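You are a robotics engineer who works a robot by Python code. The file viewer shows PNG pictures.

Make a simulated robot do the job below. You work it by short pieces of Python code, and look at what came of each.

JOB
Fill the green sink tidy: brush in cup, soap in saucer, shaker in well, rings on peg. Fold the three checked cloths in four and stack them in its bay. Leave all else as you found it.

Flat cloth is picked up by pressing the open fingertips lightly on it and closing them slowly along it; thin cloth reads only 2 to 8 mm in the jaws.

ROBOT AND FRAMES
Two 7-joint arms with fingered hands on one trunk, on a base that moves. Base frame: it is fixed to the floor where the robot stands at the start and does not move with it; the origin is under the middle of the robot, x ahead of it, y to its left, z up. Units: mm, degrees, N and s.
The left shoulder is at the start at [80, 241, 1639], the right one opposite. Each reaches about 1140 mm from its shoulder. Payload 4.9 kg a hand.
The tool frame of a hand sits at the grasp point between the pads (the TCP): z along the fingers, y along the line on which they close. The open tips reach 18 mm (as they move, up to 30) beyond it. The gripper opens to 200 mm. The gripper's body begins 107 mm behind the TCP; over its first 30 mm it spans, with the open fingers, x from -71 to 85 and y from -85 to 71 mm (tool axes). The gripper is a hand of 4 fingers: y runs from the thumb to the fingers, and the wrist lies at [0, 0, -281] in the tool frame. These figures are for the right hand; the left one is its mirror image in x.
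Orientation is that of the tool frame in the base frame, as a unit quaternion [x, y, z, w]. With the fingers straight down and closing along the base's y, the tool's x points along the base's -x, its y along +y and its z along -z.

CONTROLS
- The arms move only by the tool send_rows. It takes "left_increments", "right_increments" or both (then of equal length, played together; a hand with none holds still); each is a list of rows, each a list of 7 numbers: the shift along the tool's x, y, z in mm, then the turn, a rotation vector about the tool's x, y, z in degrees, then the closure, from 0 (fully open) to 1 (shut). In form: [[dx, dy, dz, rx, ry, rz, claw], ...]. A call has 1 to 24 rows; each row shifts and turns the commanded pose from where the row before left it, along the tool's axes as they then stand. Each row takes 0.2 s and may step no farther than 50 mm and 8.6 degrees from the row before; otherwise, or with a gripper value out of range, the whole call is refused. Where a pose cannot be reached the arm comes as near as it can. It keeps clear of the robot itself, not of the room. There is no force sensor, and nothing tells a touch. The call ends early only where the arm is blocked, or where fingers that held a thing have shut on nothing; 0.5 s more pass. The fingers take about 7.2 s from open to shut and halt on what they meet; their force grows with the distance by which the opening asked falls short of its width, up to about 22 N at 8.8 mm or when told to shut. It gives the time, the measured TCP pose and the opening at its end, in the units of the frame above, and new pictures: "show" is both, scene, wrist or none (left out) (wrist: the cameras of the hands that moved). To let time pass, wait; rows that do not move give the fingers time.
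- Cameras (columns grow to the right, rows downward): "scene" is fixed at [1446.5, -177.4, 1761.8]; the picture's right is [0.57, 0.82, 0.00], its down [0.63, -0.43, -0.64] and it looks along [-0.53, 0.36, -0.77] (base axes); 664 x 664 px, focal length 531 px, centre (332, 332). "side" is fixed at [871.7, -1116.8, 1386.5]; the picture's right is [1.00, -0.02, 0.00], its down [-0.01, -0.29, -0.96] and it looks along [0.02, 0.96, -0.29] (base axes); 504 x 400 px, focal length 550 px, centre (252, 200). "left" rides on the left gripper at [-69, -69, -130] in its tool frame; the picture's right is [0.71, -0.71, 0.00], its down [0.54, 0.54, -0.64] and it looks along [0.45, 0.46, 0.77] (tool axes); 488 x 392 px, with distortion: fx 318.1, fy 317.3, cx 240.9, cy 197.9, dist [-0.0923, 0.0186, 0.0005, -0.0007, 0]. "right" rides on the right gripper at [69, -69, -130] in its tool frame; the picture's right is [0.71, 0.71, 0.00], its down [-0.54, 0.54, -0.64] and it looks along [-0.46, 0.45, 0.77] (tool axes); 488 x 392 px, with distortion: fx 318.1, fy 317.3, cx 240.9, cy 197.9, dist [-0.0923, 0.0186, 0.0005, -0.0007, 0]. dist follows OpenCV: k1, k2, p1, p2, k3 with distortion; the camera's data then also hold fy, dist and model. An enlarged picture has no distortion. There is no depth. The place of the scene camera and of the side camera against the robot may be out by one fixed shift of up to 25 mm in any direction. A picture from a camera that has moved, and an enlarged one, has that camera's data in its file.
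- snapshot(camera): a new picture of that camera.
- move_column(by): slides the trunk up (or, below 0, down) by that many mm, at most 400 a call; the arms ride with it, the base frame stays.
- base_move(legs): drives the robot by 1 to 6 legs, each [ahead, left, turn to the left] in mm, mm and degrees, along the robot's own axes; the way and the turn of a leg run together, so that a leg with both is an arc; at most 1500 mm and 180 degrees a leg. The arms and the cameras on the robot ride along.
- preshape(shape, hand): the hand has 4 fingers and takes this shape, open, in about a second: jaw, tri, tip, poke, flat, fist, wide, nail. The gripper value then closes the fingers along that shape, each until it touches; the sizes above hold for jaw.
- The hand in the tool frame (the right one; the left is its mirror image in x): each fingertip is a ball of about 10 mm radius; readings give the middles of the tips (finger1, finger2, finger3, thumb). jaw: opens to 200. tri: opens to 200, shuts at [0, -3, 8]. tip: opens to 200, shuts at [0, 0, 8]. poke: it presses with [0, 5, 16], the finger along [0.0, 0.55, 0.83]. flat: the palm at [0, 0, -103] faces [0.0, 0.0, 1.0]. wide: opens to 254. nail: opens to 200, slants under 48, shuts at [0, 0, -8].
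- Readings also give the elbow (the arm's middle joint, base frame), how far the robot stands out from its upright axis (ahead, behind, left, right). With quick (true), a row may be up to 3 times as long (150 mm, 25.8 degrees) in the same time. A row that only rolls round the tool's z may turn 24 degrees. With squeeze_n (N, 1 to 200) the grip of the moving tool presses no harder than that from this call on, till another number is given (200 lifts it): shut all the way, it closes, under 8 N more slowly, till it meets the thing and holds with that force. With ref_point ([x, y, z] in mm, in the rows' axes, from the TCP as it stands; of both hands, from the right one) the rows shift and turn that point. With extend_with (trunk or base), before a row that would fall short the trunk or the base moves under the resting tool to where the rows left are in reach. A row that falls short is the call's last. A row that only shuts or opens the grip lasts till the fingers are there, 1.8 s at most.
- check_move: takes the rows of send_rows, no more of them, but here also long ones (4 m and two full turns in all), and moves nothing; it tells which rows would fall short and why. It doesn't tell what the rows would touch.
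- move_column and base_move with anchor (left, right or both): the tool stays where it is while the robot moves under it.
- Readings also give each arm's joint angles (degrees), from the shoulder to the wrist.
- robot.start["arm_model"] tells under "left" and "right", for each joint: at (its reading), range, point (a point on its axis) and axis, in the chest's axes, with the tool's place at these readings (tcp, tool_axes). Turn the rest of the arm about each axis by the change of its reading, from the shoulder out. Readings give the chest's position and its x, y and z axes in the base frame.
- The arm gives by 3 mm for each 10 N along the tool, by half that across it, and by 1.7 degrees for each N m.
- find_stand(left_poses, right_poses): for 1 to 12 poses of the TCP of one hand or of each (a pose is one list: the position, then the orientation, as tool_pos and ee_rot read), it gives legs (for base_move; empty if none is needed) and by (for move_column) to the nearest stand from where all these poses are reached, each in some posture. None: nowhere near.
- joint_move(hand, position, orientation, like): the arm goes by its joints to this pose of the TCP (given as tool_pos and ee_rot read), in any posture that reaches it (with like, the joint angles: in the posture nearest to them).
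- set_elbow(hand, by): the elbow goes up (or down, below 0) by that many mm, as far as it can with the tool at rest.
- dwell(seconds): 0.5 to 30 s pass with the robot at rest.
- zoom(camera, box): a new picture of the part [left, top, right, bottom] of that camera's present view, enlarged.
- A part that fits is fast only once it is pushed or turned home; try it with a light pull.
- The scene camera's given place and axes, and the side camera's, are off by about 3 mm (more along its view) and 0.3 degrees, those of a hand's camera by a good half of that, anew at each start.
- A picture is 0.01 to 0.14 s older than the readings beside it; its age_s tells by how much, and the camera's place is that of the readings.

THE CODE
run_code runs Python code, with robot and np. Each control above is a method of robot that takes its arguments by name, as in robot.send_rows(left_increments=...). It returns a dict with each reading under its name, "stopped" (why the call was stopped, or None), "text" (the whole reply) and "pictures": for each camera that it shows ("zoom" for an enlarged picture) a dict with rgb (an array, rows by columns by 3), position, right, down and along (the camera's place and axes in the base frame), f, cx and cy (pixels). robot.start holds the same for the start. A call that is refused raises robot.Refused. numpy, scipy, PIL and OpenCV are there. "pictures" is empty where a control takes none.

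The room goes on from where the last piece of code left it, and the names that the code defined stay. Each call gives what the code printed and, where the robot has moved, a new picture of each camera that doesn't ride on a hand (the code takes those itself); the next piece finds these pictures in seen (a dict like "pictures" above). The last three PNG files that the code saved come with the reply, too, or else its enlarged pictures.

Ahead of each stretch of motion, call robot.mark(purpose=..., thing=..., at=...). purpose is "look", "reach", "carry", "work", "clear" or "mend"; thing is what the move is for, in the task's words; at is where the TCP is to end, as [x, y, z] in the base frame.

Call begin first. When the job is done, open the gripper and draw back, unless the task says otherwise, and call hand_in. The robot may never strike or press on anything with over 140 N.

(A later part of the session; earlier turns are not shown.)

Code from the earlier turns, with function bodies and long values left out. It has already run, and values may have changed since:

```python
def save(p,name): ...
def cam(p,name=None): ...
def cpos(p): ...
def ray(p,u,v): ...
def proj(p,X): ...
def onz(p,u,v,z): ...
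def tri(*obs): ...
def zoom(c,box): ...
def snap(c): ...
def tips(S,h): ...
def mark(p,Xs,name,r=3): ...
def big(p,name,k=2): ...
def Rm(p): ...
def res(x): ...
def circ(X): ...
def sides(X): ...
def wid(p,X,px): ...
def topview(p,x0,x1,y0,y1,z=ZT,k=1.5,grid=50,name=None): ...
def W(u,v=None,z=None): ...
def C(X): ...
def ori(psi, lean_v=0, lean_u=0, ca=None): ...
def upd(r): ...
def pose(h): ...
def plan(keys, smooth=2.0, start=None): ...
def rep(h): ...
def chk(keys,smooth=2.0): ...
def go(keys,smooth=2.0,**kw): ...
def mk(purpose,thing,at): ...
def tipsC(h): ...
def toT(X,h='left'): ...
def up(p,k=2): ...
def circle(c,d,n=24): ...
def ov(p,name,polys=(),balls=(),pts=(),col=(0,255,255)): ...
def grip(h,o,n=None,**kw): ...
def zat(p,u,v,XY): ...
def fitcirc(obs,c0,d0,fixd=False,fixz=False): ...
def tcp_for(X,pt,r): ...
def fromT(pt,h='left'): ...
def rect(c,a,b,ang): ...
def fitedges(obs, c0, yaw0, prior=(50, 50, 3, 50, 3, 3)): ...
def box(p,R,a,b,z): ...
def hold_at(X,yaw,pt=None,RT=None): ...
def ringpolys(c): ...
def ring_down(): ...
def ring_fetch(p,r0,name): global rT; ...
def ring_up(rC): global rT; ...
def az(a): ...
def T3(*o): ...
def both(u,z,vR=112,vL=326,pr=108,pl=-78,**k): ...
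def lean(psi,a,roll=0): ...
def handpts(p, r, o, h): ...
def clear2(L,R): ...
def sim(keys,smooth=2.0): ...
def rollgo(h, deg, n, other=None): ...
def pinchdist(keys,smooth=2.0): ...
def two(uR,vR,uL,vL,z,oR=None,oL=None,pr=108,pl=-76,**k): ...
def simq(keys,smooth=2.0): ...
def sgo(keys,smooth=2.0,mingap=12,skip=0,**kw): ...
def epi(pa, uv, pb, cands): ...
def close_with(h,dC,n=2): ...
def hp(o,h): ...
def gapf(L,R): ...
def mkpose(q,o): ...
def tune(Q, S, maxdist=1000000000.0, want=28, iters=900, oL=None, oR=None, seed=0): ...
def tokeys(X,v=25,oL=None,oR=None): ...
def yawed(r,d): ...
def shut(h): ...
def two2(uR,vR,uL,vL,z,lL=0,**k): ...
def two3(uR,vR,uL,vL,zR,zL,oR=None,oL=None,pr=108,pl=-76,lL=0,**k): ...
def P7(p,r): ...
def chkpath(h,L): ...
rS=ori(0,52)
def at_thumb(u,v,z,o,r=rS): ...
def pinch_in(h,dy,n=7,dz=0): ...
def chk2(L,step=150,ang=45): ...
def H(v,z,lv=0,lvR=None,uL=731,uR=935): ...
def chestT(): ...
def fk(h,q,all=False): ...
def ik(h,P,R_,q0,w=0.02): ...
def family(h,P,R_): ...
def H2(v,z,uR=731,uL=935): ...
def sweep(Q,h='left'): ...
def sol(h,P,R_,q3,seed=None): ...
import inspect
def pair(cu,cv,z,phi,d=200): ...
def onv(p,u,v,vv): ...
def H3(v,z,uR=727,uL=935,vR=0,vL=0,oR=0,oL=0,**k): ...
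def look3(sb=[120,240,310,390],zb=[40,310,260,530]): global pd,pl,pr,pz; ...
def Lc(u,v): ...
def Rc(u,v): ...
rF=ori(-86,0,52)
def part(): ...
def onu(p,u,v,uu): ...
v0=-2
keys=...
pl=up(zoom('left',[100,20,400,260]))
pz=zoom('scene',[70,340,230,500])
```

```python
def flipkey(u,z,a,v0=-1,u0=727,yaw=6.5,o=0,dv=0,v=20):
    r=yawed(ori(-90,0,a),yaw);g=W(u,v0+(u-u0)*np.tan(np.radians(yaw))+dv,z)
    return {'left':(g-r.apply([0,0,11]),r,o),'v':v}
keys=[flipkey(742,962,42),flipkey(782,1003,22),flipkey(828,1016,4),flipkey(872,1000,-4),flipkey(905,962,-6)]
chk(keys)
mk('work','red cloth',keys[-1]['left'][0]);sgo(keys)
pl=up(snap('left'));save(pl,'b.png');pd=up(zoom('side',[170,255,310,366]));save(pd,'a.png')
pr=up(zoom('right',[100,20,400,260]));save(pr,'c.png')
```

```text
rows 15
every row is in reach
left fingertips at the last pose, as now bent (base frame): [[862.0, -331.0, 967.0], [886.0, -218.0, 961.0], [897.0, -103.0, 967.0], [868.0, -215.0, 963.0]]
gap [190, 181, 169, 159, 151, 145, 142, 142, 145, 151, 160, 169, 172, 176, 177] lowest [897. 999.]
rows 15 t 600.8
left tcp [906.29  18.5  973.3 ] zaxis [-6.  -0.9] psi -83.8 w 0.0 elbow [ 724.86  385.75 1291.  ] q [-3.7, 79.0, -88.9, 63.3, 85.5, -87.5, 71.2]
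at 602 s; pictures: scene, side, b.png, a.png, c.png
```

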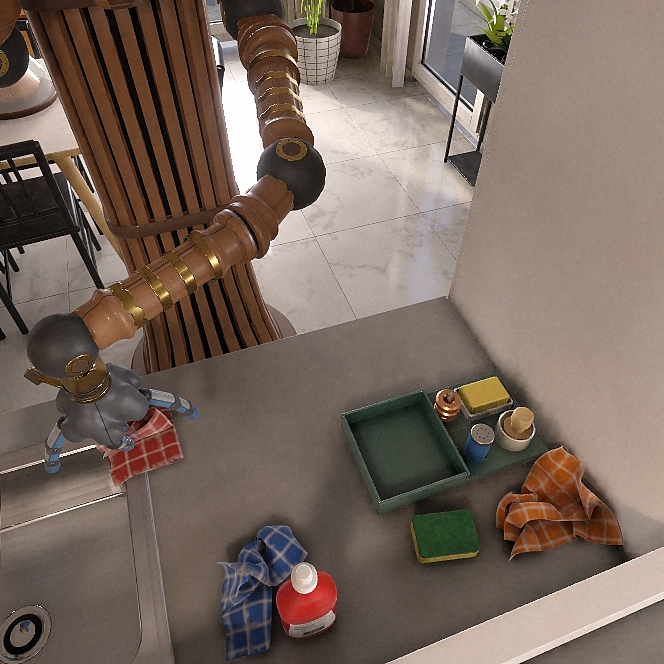

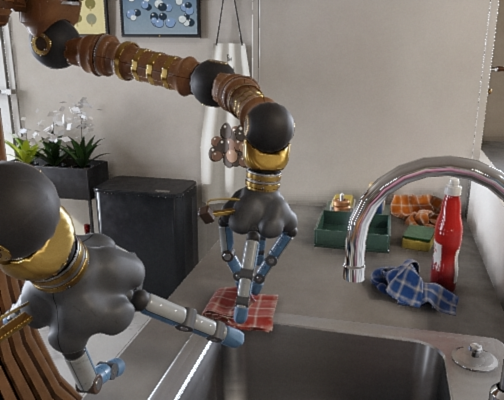

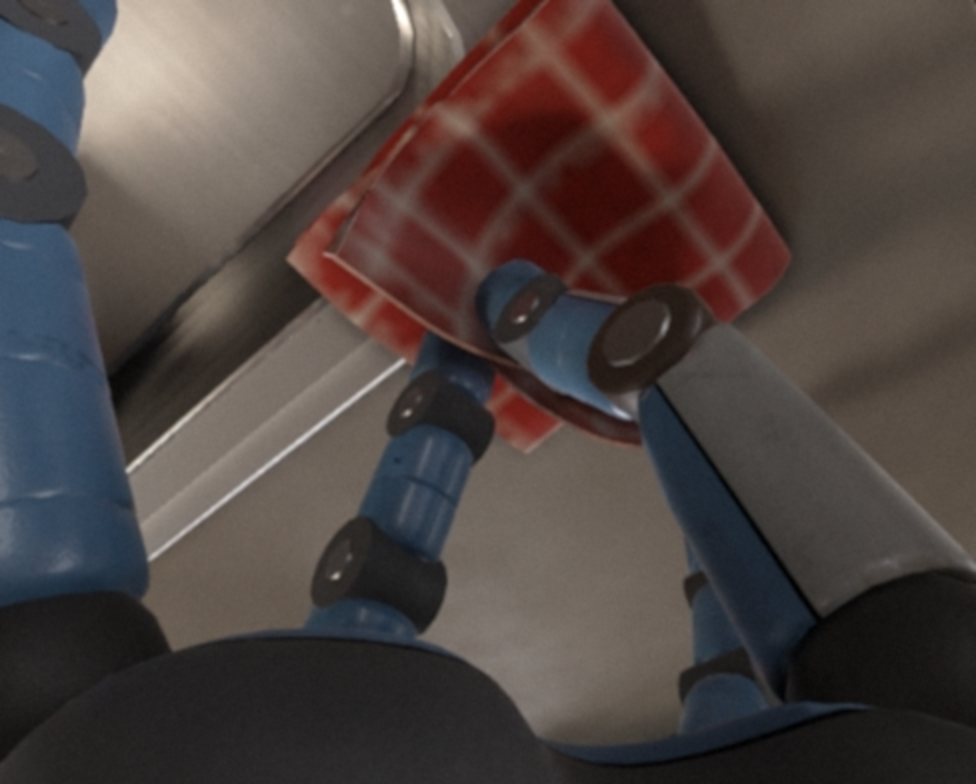

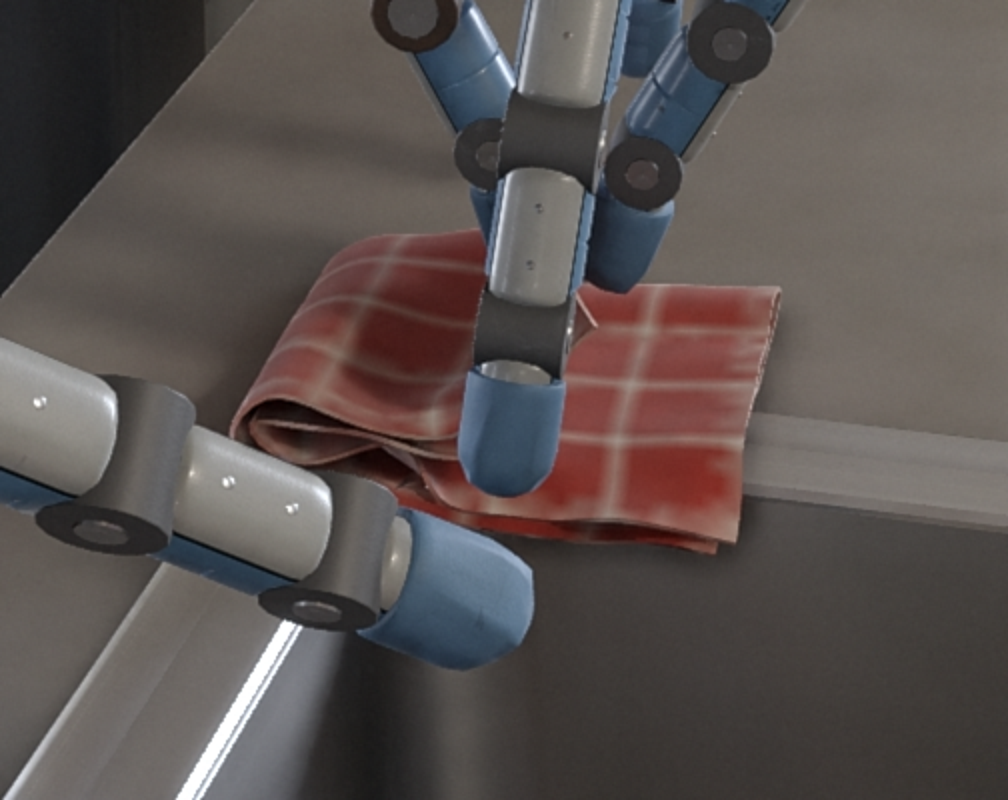

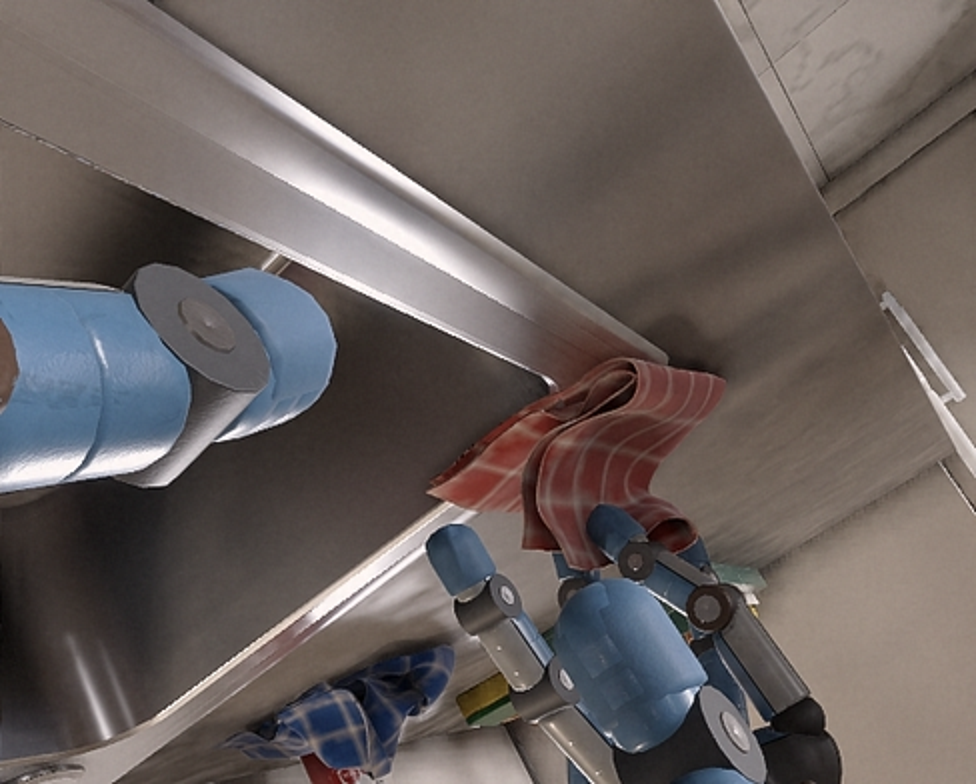

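```python
print('fold open side');T3((pd,232,432),(pr,638,361))
print('fold closed side');T3((pl,790,260),(pr,725,379))
print('top outer corner');T3((pl,325,255),(pr,572,568))
print('far top corner');T3((pl,287,259),(pd,737,543),(pr,426,493))
print('far fold corner');T3((pl,528,452),(pd,780,289))
print('held fold corner');T3((pl,640,442),(pr,692,545))
print(tipsC('left'))
```

```text
fold open side
[830.64 -29.15 923.43] [1.2, 1.2]
fold closed side
[818.39  91.76 910.62] [0.0, 0.0]
top outer corner
[907.11 -29.3  984.79] [3.0, 3.0]
far top corner
[954.35 -21.33 907.23] [1.6, 0.6, 1.4]
far fold corner
[940.59  97.05 915.41] [0.9, 0.9]
held fold corner
[880.04  60.95 984.81] [6.9, 6.9]
[[918.47 -96.38 967.35]
 [912.34  20.01 960.47]
 [893.22 133.63 966.47]
 [894.12  17.83 962.83]]
at 602 s; pictures: none, as the robot has not moved
```

```python
keys=[flipkey(918,948,-8,dv=2,v=8),flipkey(922,937,-10,dv=3,v=8)]
chk(keys)
mk('work','red cloth',keys[-1]['left'][0]);sgo(keys)
pl=up(snap('left'));save(pl,'b.png');pd=up(zoom('side',[170,255,310,366]));save(pd,'a.png')
pr=up(zoom('right',[200,100,360,230]));save(pr,'c.png')
```

```text
rows 7
every row is in reach
left fingertips at the last pose, as now bent (base frame): [[881.0, -330.0, 942.0], [904.0, -216.0, 935.0], [915.0, -101.0, 942.0], [887.0, -213.0, 939.0]]
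gap [177, 179, 182, 185, 188, 190, 191] lowest [928. 999.]
rows 7 t 606.2
left tcp [924.    24.28 948.2 ] zaxis [-10.  -1.] psi -83.5 w 0.0 elbow [ 718.    361.14 1277.  ] q [-7.0, 77.2, -87.5, 52.6, 87.3, -88.4, 63.8]
at 607 s; pictures: scene, side, b.png, a.png, c.png
```

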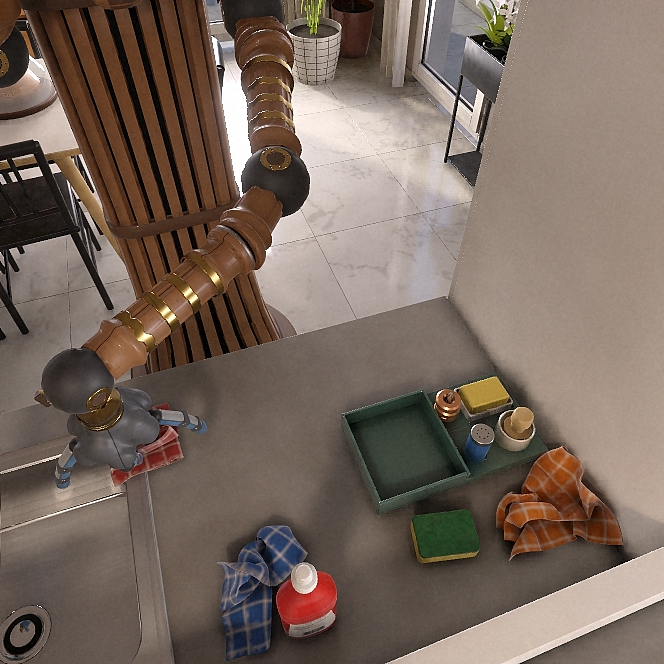

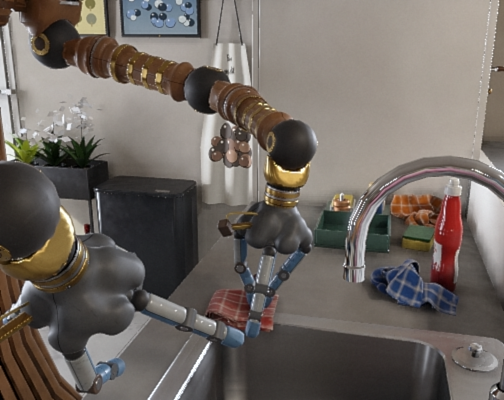

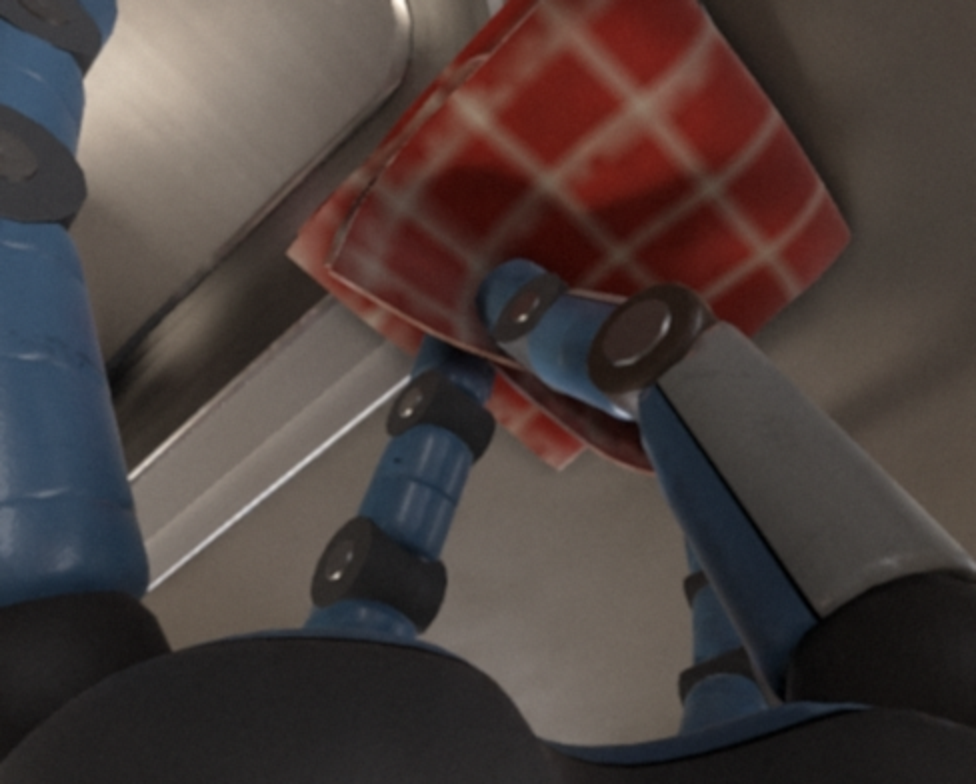

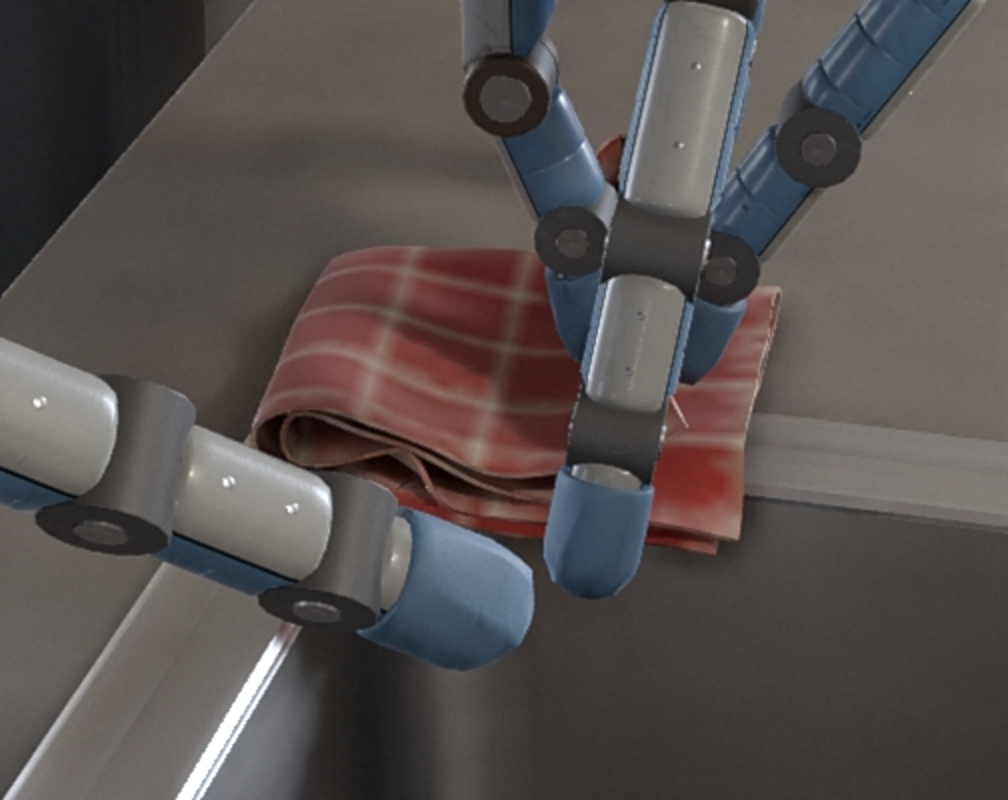

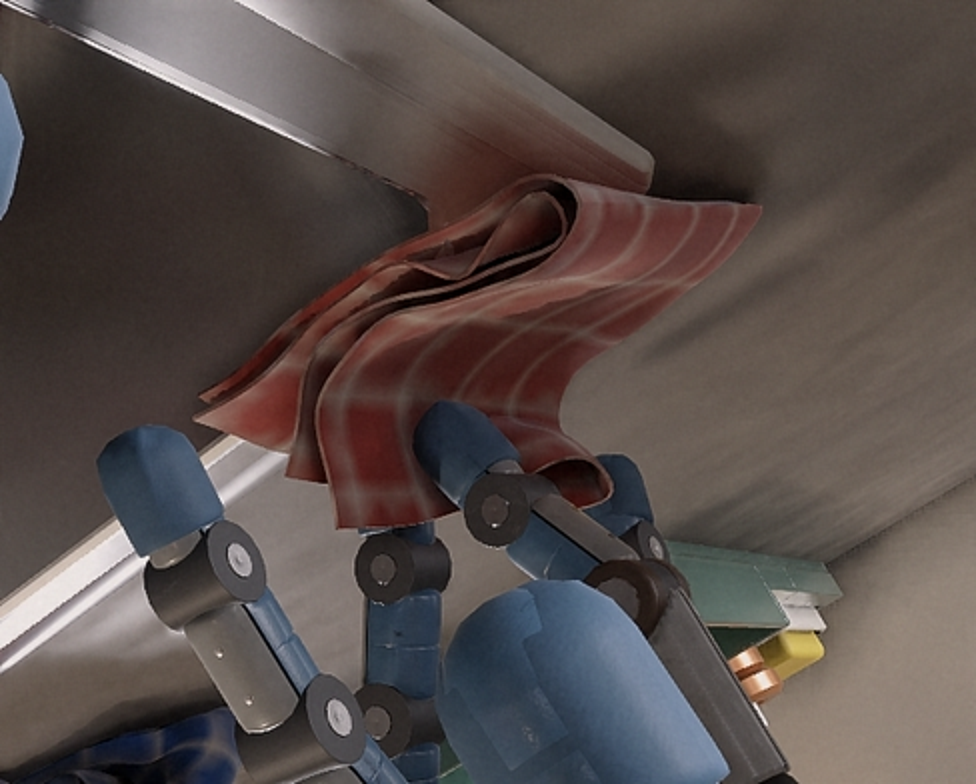

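```python
r0=yawed(ori(-90,0,-3),6.5)
print(tipsC('left'))
keys=[{'left':at_thumb(915,23,939,42,r0),'n':8},{'left':at_thumb(940,26,941,48,r0),'v':8}]
mk('clear','red cloth',keys[-1]['left'][0]);sgo(keys,smooth=1.0)
pl=up(snap('left'));save(pl,'b.png');pd=up(zoom('side',[170,255,310,366]));save(pd,'a.png')
pr=up(zoom('right',[200,100,360,230]));save(pr,'c.png')
```

```text
[[936.14 -90.57 941.55]
 [929.14  25.8  934.98]
 [910.09 139.36 942.16]
 [911.13  23.55 938.59]]
gap [184, 184, 184, 184, 184, 184, 185, 185, 185, 186, 187, 188, 189] lowest [925. 999.]
rows 13 t 610.6
left tcp [973.59  29.7  946.7 ] zaxis [-3.1  0. ] psi -83.6 w 48.8 elbow [ 717.5   347.54 1287.  ] q [-8.8, 78.6, -89.2, 47.6, 83.6, -84.2, 61.0]
at 611 s; pictures: scene, side, b.png, a.png, c.png
```

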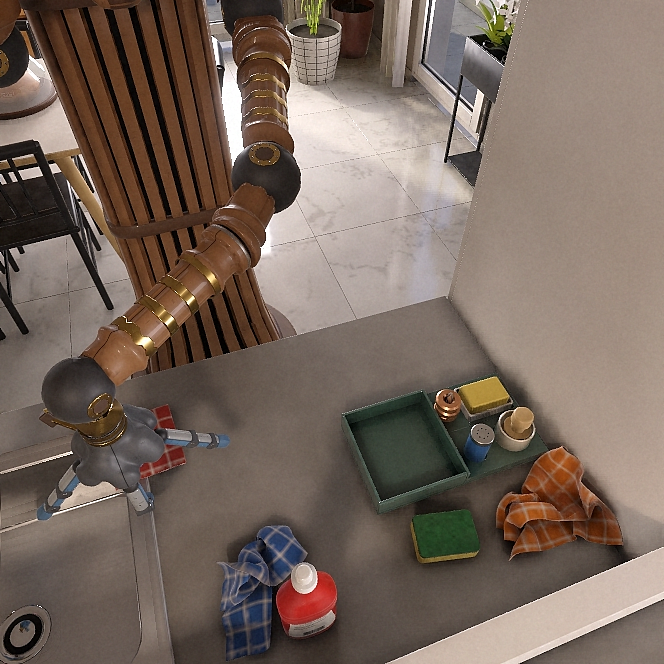

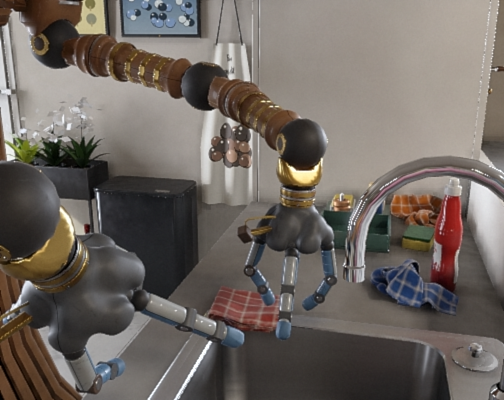

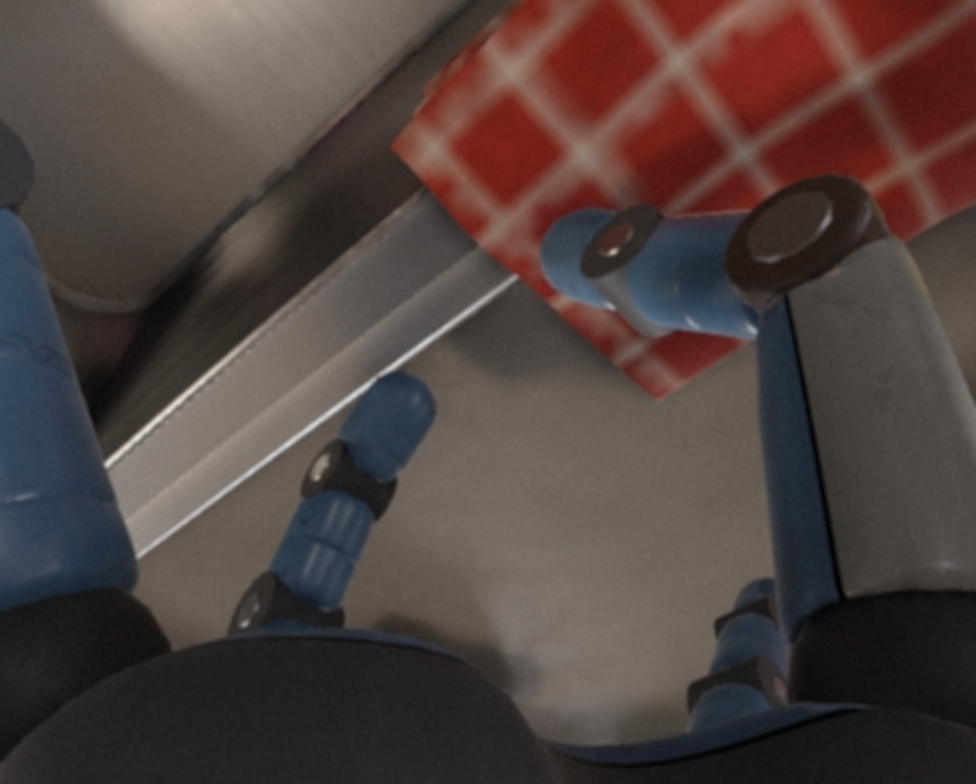

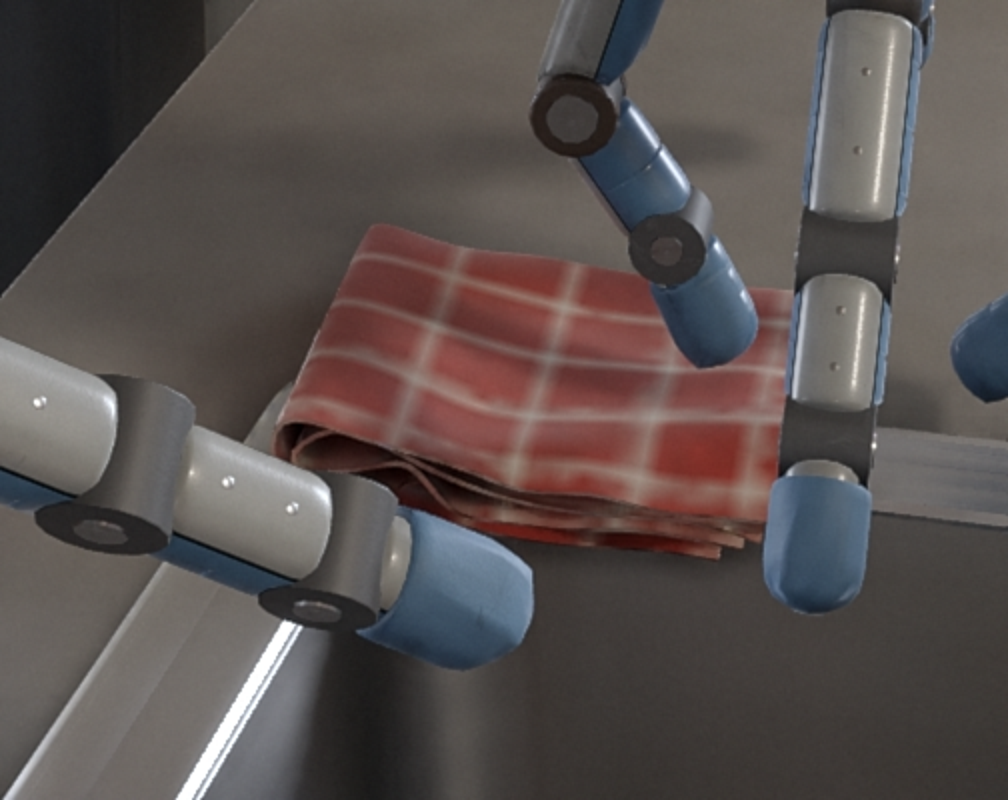

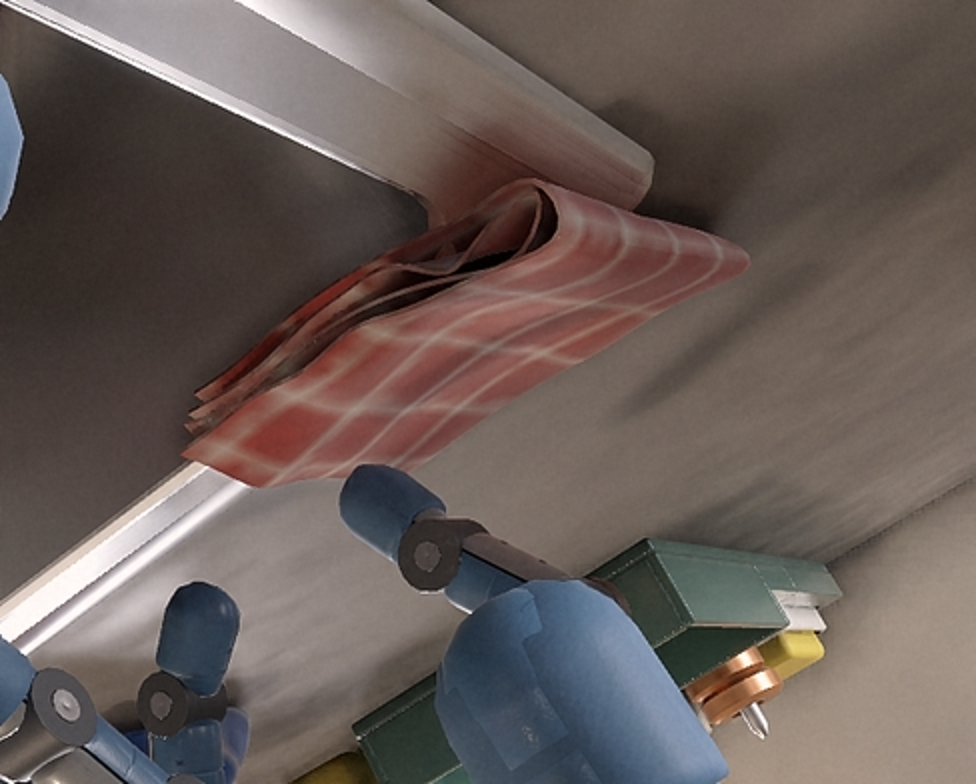

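```python
print('corners bottom to top');T3((pd,720,557),(pr,195,396));T3((pd,744,545),(pr,189,414));T3((pl,390,147),(pr,182,456))
print('far closed corner',np.round(C(onz(pl,660,401,921))))
print('fold open');T3((pd,277,440),(pr,540,180))
print('fold closed');T3((pd,374,228),(pr,750,262))
Lr=[(195,396),(250,345),(300,305),(350,272),(400,245),(450,222),(500,190)]
for uv in[(660,551),(600,547),(540,540),(480,531)]: epi(pd,uv,pr,Lr)
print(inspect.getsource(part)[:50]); print(rS.as_quat())
```

```text
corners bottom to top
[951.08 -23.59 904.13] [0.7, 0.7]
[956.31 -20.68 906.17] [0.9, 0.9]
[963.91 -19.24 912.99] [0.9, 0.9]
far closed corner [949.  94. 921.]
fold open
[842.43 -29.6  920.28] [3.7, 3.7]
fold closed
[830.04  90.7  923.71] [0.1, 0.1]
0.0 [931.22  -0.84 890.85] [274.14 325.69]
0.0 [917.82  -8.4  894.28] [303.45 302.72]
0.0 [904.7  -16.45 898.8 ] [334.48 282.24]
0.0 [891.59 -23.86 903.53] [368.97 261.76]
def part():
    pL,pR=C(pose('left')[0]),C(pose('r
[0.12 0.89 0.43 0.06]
at 611 s; pictures: none, as the robot has not moved
```

```python
uS=918
keys=[{'left':(W(960,50,1020),ori(-84,0,0),48),'right':(W(850,-260,1020),ori(2,46),62)},
      {'left':(W(850,230,1090),lean(-82,25),48),'right':(W(900,-140,970),rS,62)},
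      {'left':(W(740,370,1095),lean(-80,55),46),'right':at_thumb(uS,-52,890,62)},
      {'left':(W(720,390,1090),lean(-80,68),44),'right':at_thumb(uS,-18,884,62),'v':14}]
chk(keys)
mk('reach','folded red cloth',keys[-1]['right'][0]);sgo(keys)
pr=up(zoom('right',[100,20,400,260]));save(pr,'c.png');print(tipsC('right'))
pz=zoom('scene',[70,370,230,530]);save(pz,'b.png')
```

```text
rows 16
every row is in reach
left fingertips at the last pose, as now bent (base frame): [[791.0, 150.0, 1226.0], [827.0, 181.0, 1084.0], [801.0, 254.0, 958.0], [760.0, 187.0, 1084.0]]
right fingertips at the last pose, as now bent (base frame): [[744.0, -209.0, 927.0], [895.0, -207.0, 946.0], [1025.0, -284.0, 928.0], [883.0, -255.0, 883.0]]
gap [180, 161, 157, 153, 156, 168, 191, 221, 254, 290, 329, 366, 390, 390, 388, 388] lowest [938. 868.]
rows 16 t 614.4
left tcp [ 718.15  390.68 1087.8 ] zaxis [  9.6 -65.9] psi -79.6 w 43.7 elbow [ 292.31  763.68 1063.  ] q [94.4, 45.9, -92.4, 124.7, 106.9, -71.5, 33.6]
right tcp [918.79   0.83 920.  ] zaxis [ 0.1 51.5] psi 0.2 w 60.5 elbow [ 541.08 -369.55 1183.  ] q [61.8, 65.2, -97.8, 83.5, 117.4, -62.4, -80.5]
[[ 772.27   -8.94  927.87]
 [ 918.42   32.06  946.79]
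 [1063.17   -8.02  927.92]
 [ 918.89  -17.75  883.42]]
at 614 s; pictures: scene, side, c.png, b.png
```

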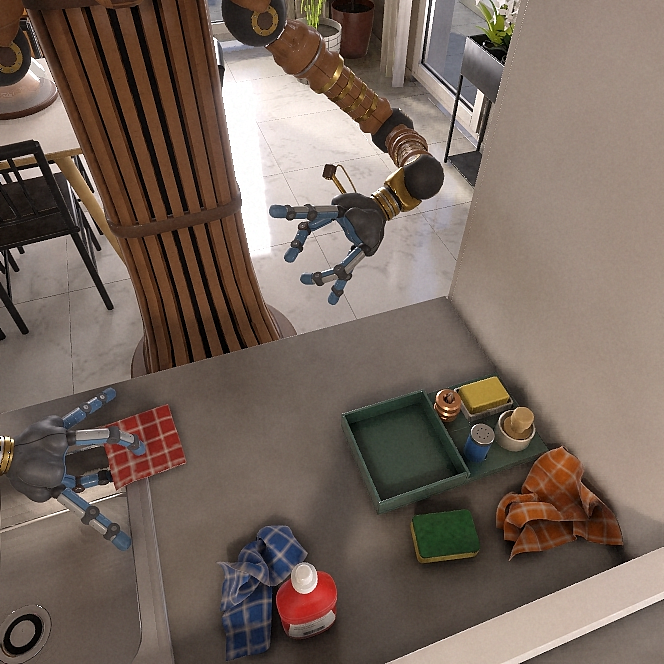

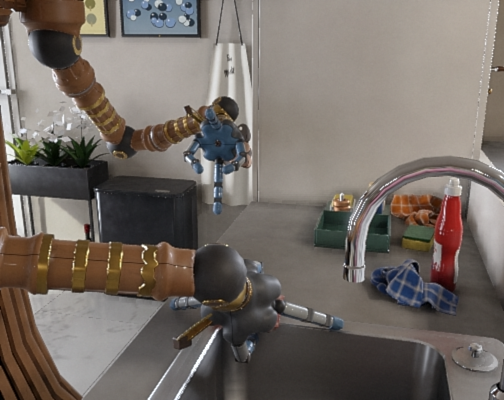

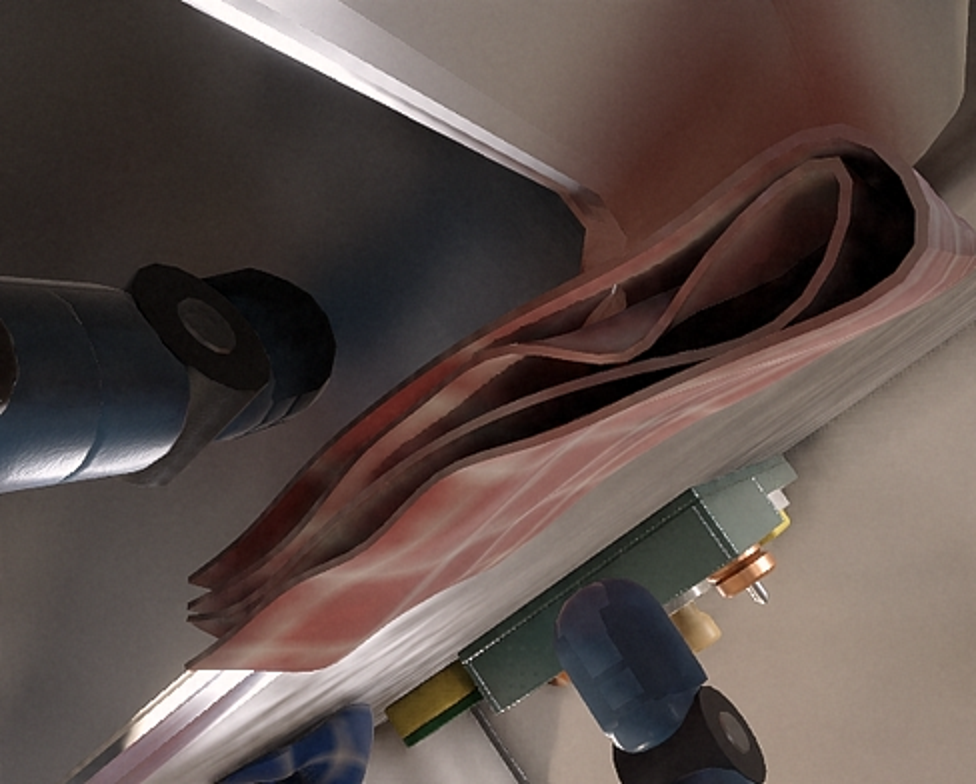

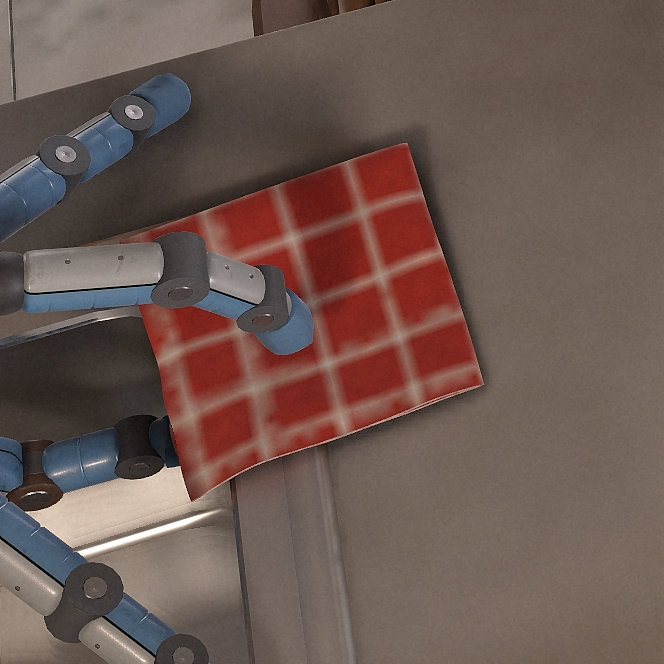

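```python
keys=[{'right':at_thumb(uS,-17.5,903,56),'v':8},{'right':at_thumb(uS,-16.5,921,48),'v':8},{'right':at_thumb(uS,-7,926,42),'v':5}]
mk('reach','folded red cloth',keys[-1]['right'][0]);sgo(keys,smooth=1.0)
pr=up(zoom('right',[100,20,400,260]));save(pr,'c.png');print(tipsC('right'))
pz=zoom('scene',[70,370,230,530]);save(pz,'b.png')
```

```text
gap [389, 389, 389, 389, 389, 385, 383] lowest [946. 872.]
rows 7 t 616.3
right tcp [917.53   5.15 954.6 ] zaxis [-0.1 52.1] psi -0.2 w 42.9 elbow [ 541.93 -376.57 1198.  ] q [62.3, 67.2, -96.6, 86.3, 118.5, -62.9, -77.5]
[[ 774.85   -2.85  962.02]
 [ 917.18   23.23  970.69]
 [1058.45   -2.23  959.01]
 [ 917.25   -6.75  929.53]]
at 617 s; pictures: scene, side, c.png, b.png
```

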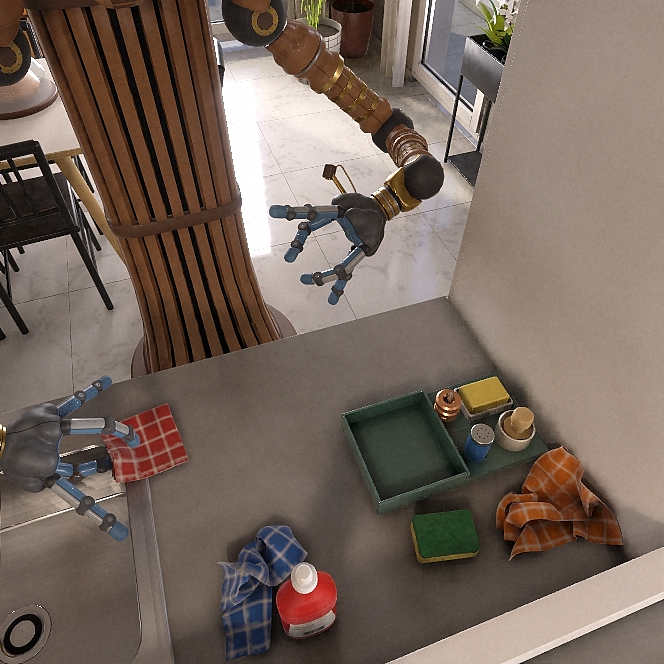

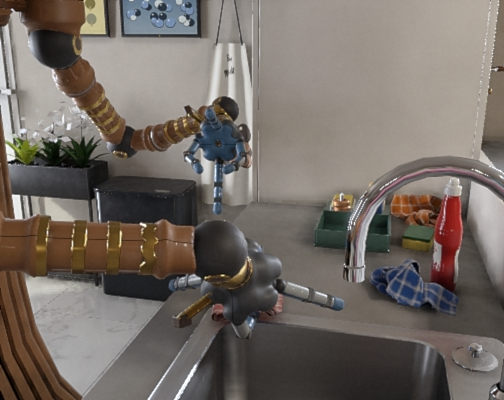

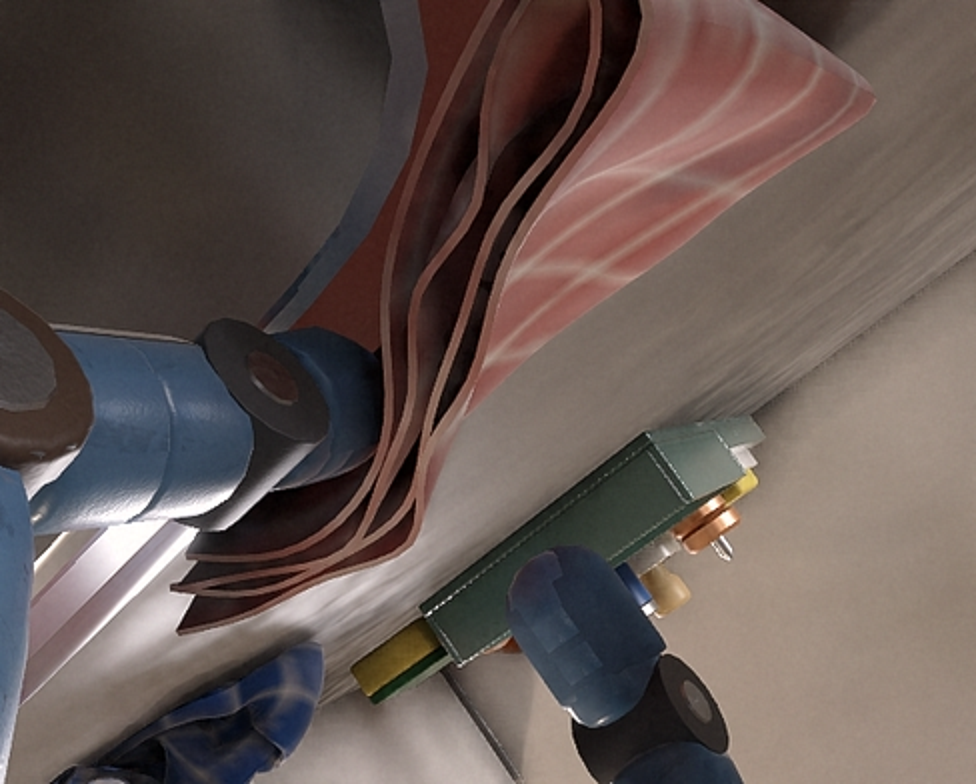

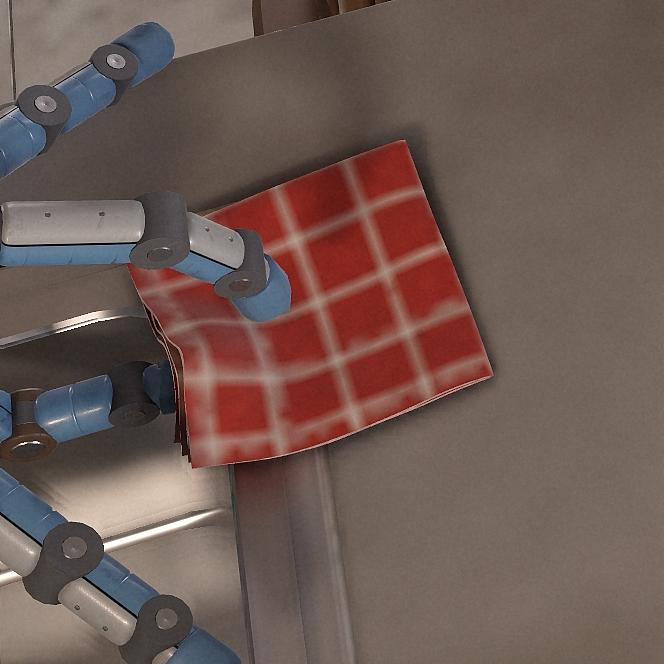

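```python
p,r=pose('right');th=tipsC('right')[3]
pz2=zoom('scene',[90,430,150,490]);save(pz2,'a.png')
Ls=[(150,315),(165,345),(176,380),(177,410),(175,442)]
for uv in[(385,300),(386,380),(383,440),(360,505),(300,548),(187,556)]:
    X=epi(pr,uv,pz,Ls);print('   rel thumb',np.round(X-th))
Ls=[(150,305),(170,330),(183,360),(186,400),(188,440),(192,466)]
for uv in[(495,300),(470,400),(432,445),(415,535),(300,598),(177,633)]:
    X=epi(pr,uv,pz,Ls);print('   top rel thumb',np.round(X-th))
```

```text
0.1 [895.16 -20.81 928.76] [161.9  338.79]
   rel thumb [-22. -14.  -1.]
0.1 [902.98 -17.92 935.88] [165. 345.]
   rel thumb [-14. -11.   6.]
0.1 [909.54 -15.95 941.38] [166.9  351.03]
   rel thumb [-8. -9. 12.]
0.1 [920.04 -13.47 945.65] [171.83 366.72]
   rel thumb [ 3. -7. 16.]
0.0 [933.67 -13.01 944.3 ] [176.59 397.59]
   rel thumb [16. -6. 15.]
0.8 [948.19 -18.09 934.72] [175. 442.]
   rel thumb [ 31. -11.   5.]
0.5 [883.39 -21.44 939.05] [150. 305.]
   top rel thumb [-34. -15.  10.]
0.0 [895.2  -16.46 945.53] [159.66 317.07]
   top rel thumb [-22. -10.  16.]
0.0 [905.46 -12.18 945.62] [172.24 335.17]
   top rel thumb [-12.  -5.  16.]
0.1 [917.98  -8.27 953.45] [178.52 349.66]
   top rel thumb [ 1. -2. 24.]
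0.0 [942.14  -8.36 949.33] [186.34 406.9 ]
   top rel thumb [25. -2. 20.]
1.0 [964.61 -11.06 940.98] [192. 466.]
   top rel thumb [47. -4. 11.]
at 617 s; pictures: a.png
```

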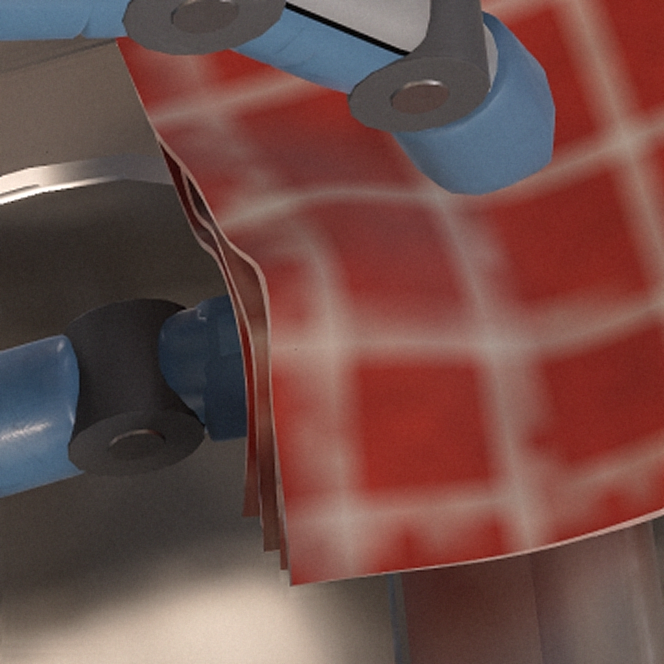

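```python
mk('reach','folded red cloth',pose('right')[0]+pose('right')[1].apply([0,-20,0]))
pinch_in('right',-20,7,0)
pr=up(zoom('right',[100,20,400,260]));save(pr,'c.png');print(tipsC('right'))
pz=zoom('scene',[70,370,230,530]);save(pz,'b.png')
```

```text
pinch None 619.0 0.0 [[137.5, -0.1, -6.7], [-0.3, 10.4, 12.0], [-136.7, -0.1, -6.3], [-0.8, -9.6, 10.5]]
right tcp [917.64  -6.83 939.1 ] zaxis [-0.1 52.2] psi -0.3 w 0.0 elbow [ 537.29 -374.71 1189.  ] q [62.7, 65.9, -96.6, 84.4, 118.1, -64.0, -79.6]
[[ 780.15  -12.15  943.57]
 [ 917.94    9.03  939.95]
 [1054.35  -11.9   942.44]
 [ 918.39   -4.42  925.08]]
at 620 s; pictures: scene, side, c.png, b.png
```

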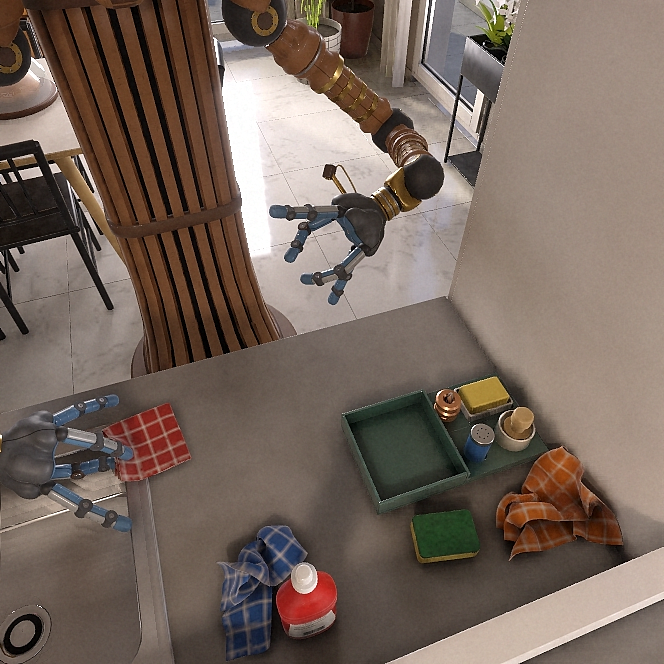

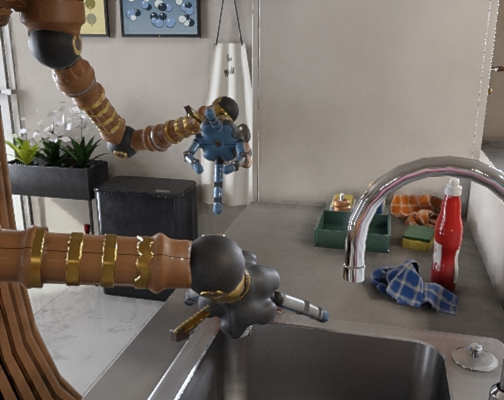

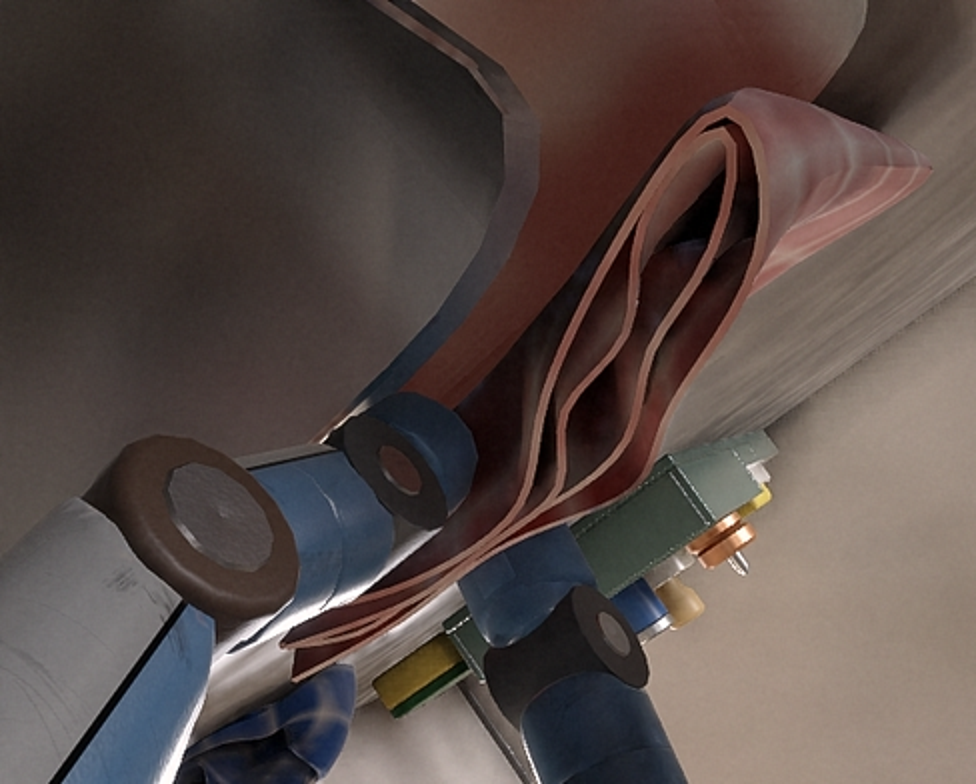

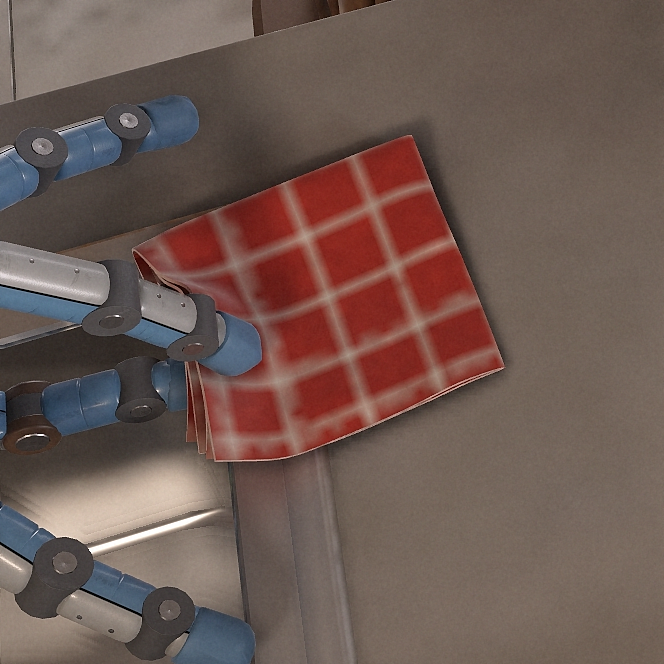

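```python
for uv in[(412,136),(503,367),(133,250),(216,461)]: print(np.round(C(onz(pz,*uv,922))))
def pk(u,v,z,lv,lu=0,psi=0,o=0,sp=25,h='right'):
    r=ori(psi,lv,lu);return {h:(W(u,v,z)-r.apply([0,0,11]),r,o),'v':sp}
keys=[pk(918,12,968,48,sp=15),pk(918,48,1010,40,sp=18),pk(925,110,1055,34,2),pk(975,280,1085,32,5,sp=30),pk(1050,430,1088,33,7),pk(1064,472,1082,34,7,sp=14)]
chk(keys)
mk('carry','folded red cloth',keys[-1]['right'][0]);sgo(keys)
pr=up(snap('right'));save(pr,'c.png')
pz=zoom('scene',[310,320,520,530]);save(pz,'b.png');pd=up(zoom('side',[280,140,420,260]));save(pd,'a.png')
```

```text
[824.  91. 922.]
[951. 111. 922.]
[843. -31. 922.]
[954.  -6. 922.]
rows 27
every row is in reach
right fingertips at the last pose, as now bent (base frame): [[1038.0, 211.0, 1073.0], [1151.0, 190.0, 1088.0], [1258.0, 144.0, 1101.0], [1148.0, 173.0, 1078.0]]
gap [398, 392, 384, 373, 359, 344, 328, 307, 286, 264, 239, 214, 190, 168, 149, 134, 126, 122, 118, 114, 114, 118, 124, 129, 135, 139, 141] lowest [946. 902.]
rows 27 t 627.3
right tcp [1062.54  465.05 1092.  ] zaxis [ 6.8 33.8] psi 2.9 w 0.0 elbow [ 748.76    2.89 1351.  ] q [1.6, 86.8, -92.3, 52.9, 105.5, -55.3, -42.7]
at 629 s; pictures: scene, side, c.png, b.png, a.png
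```

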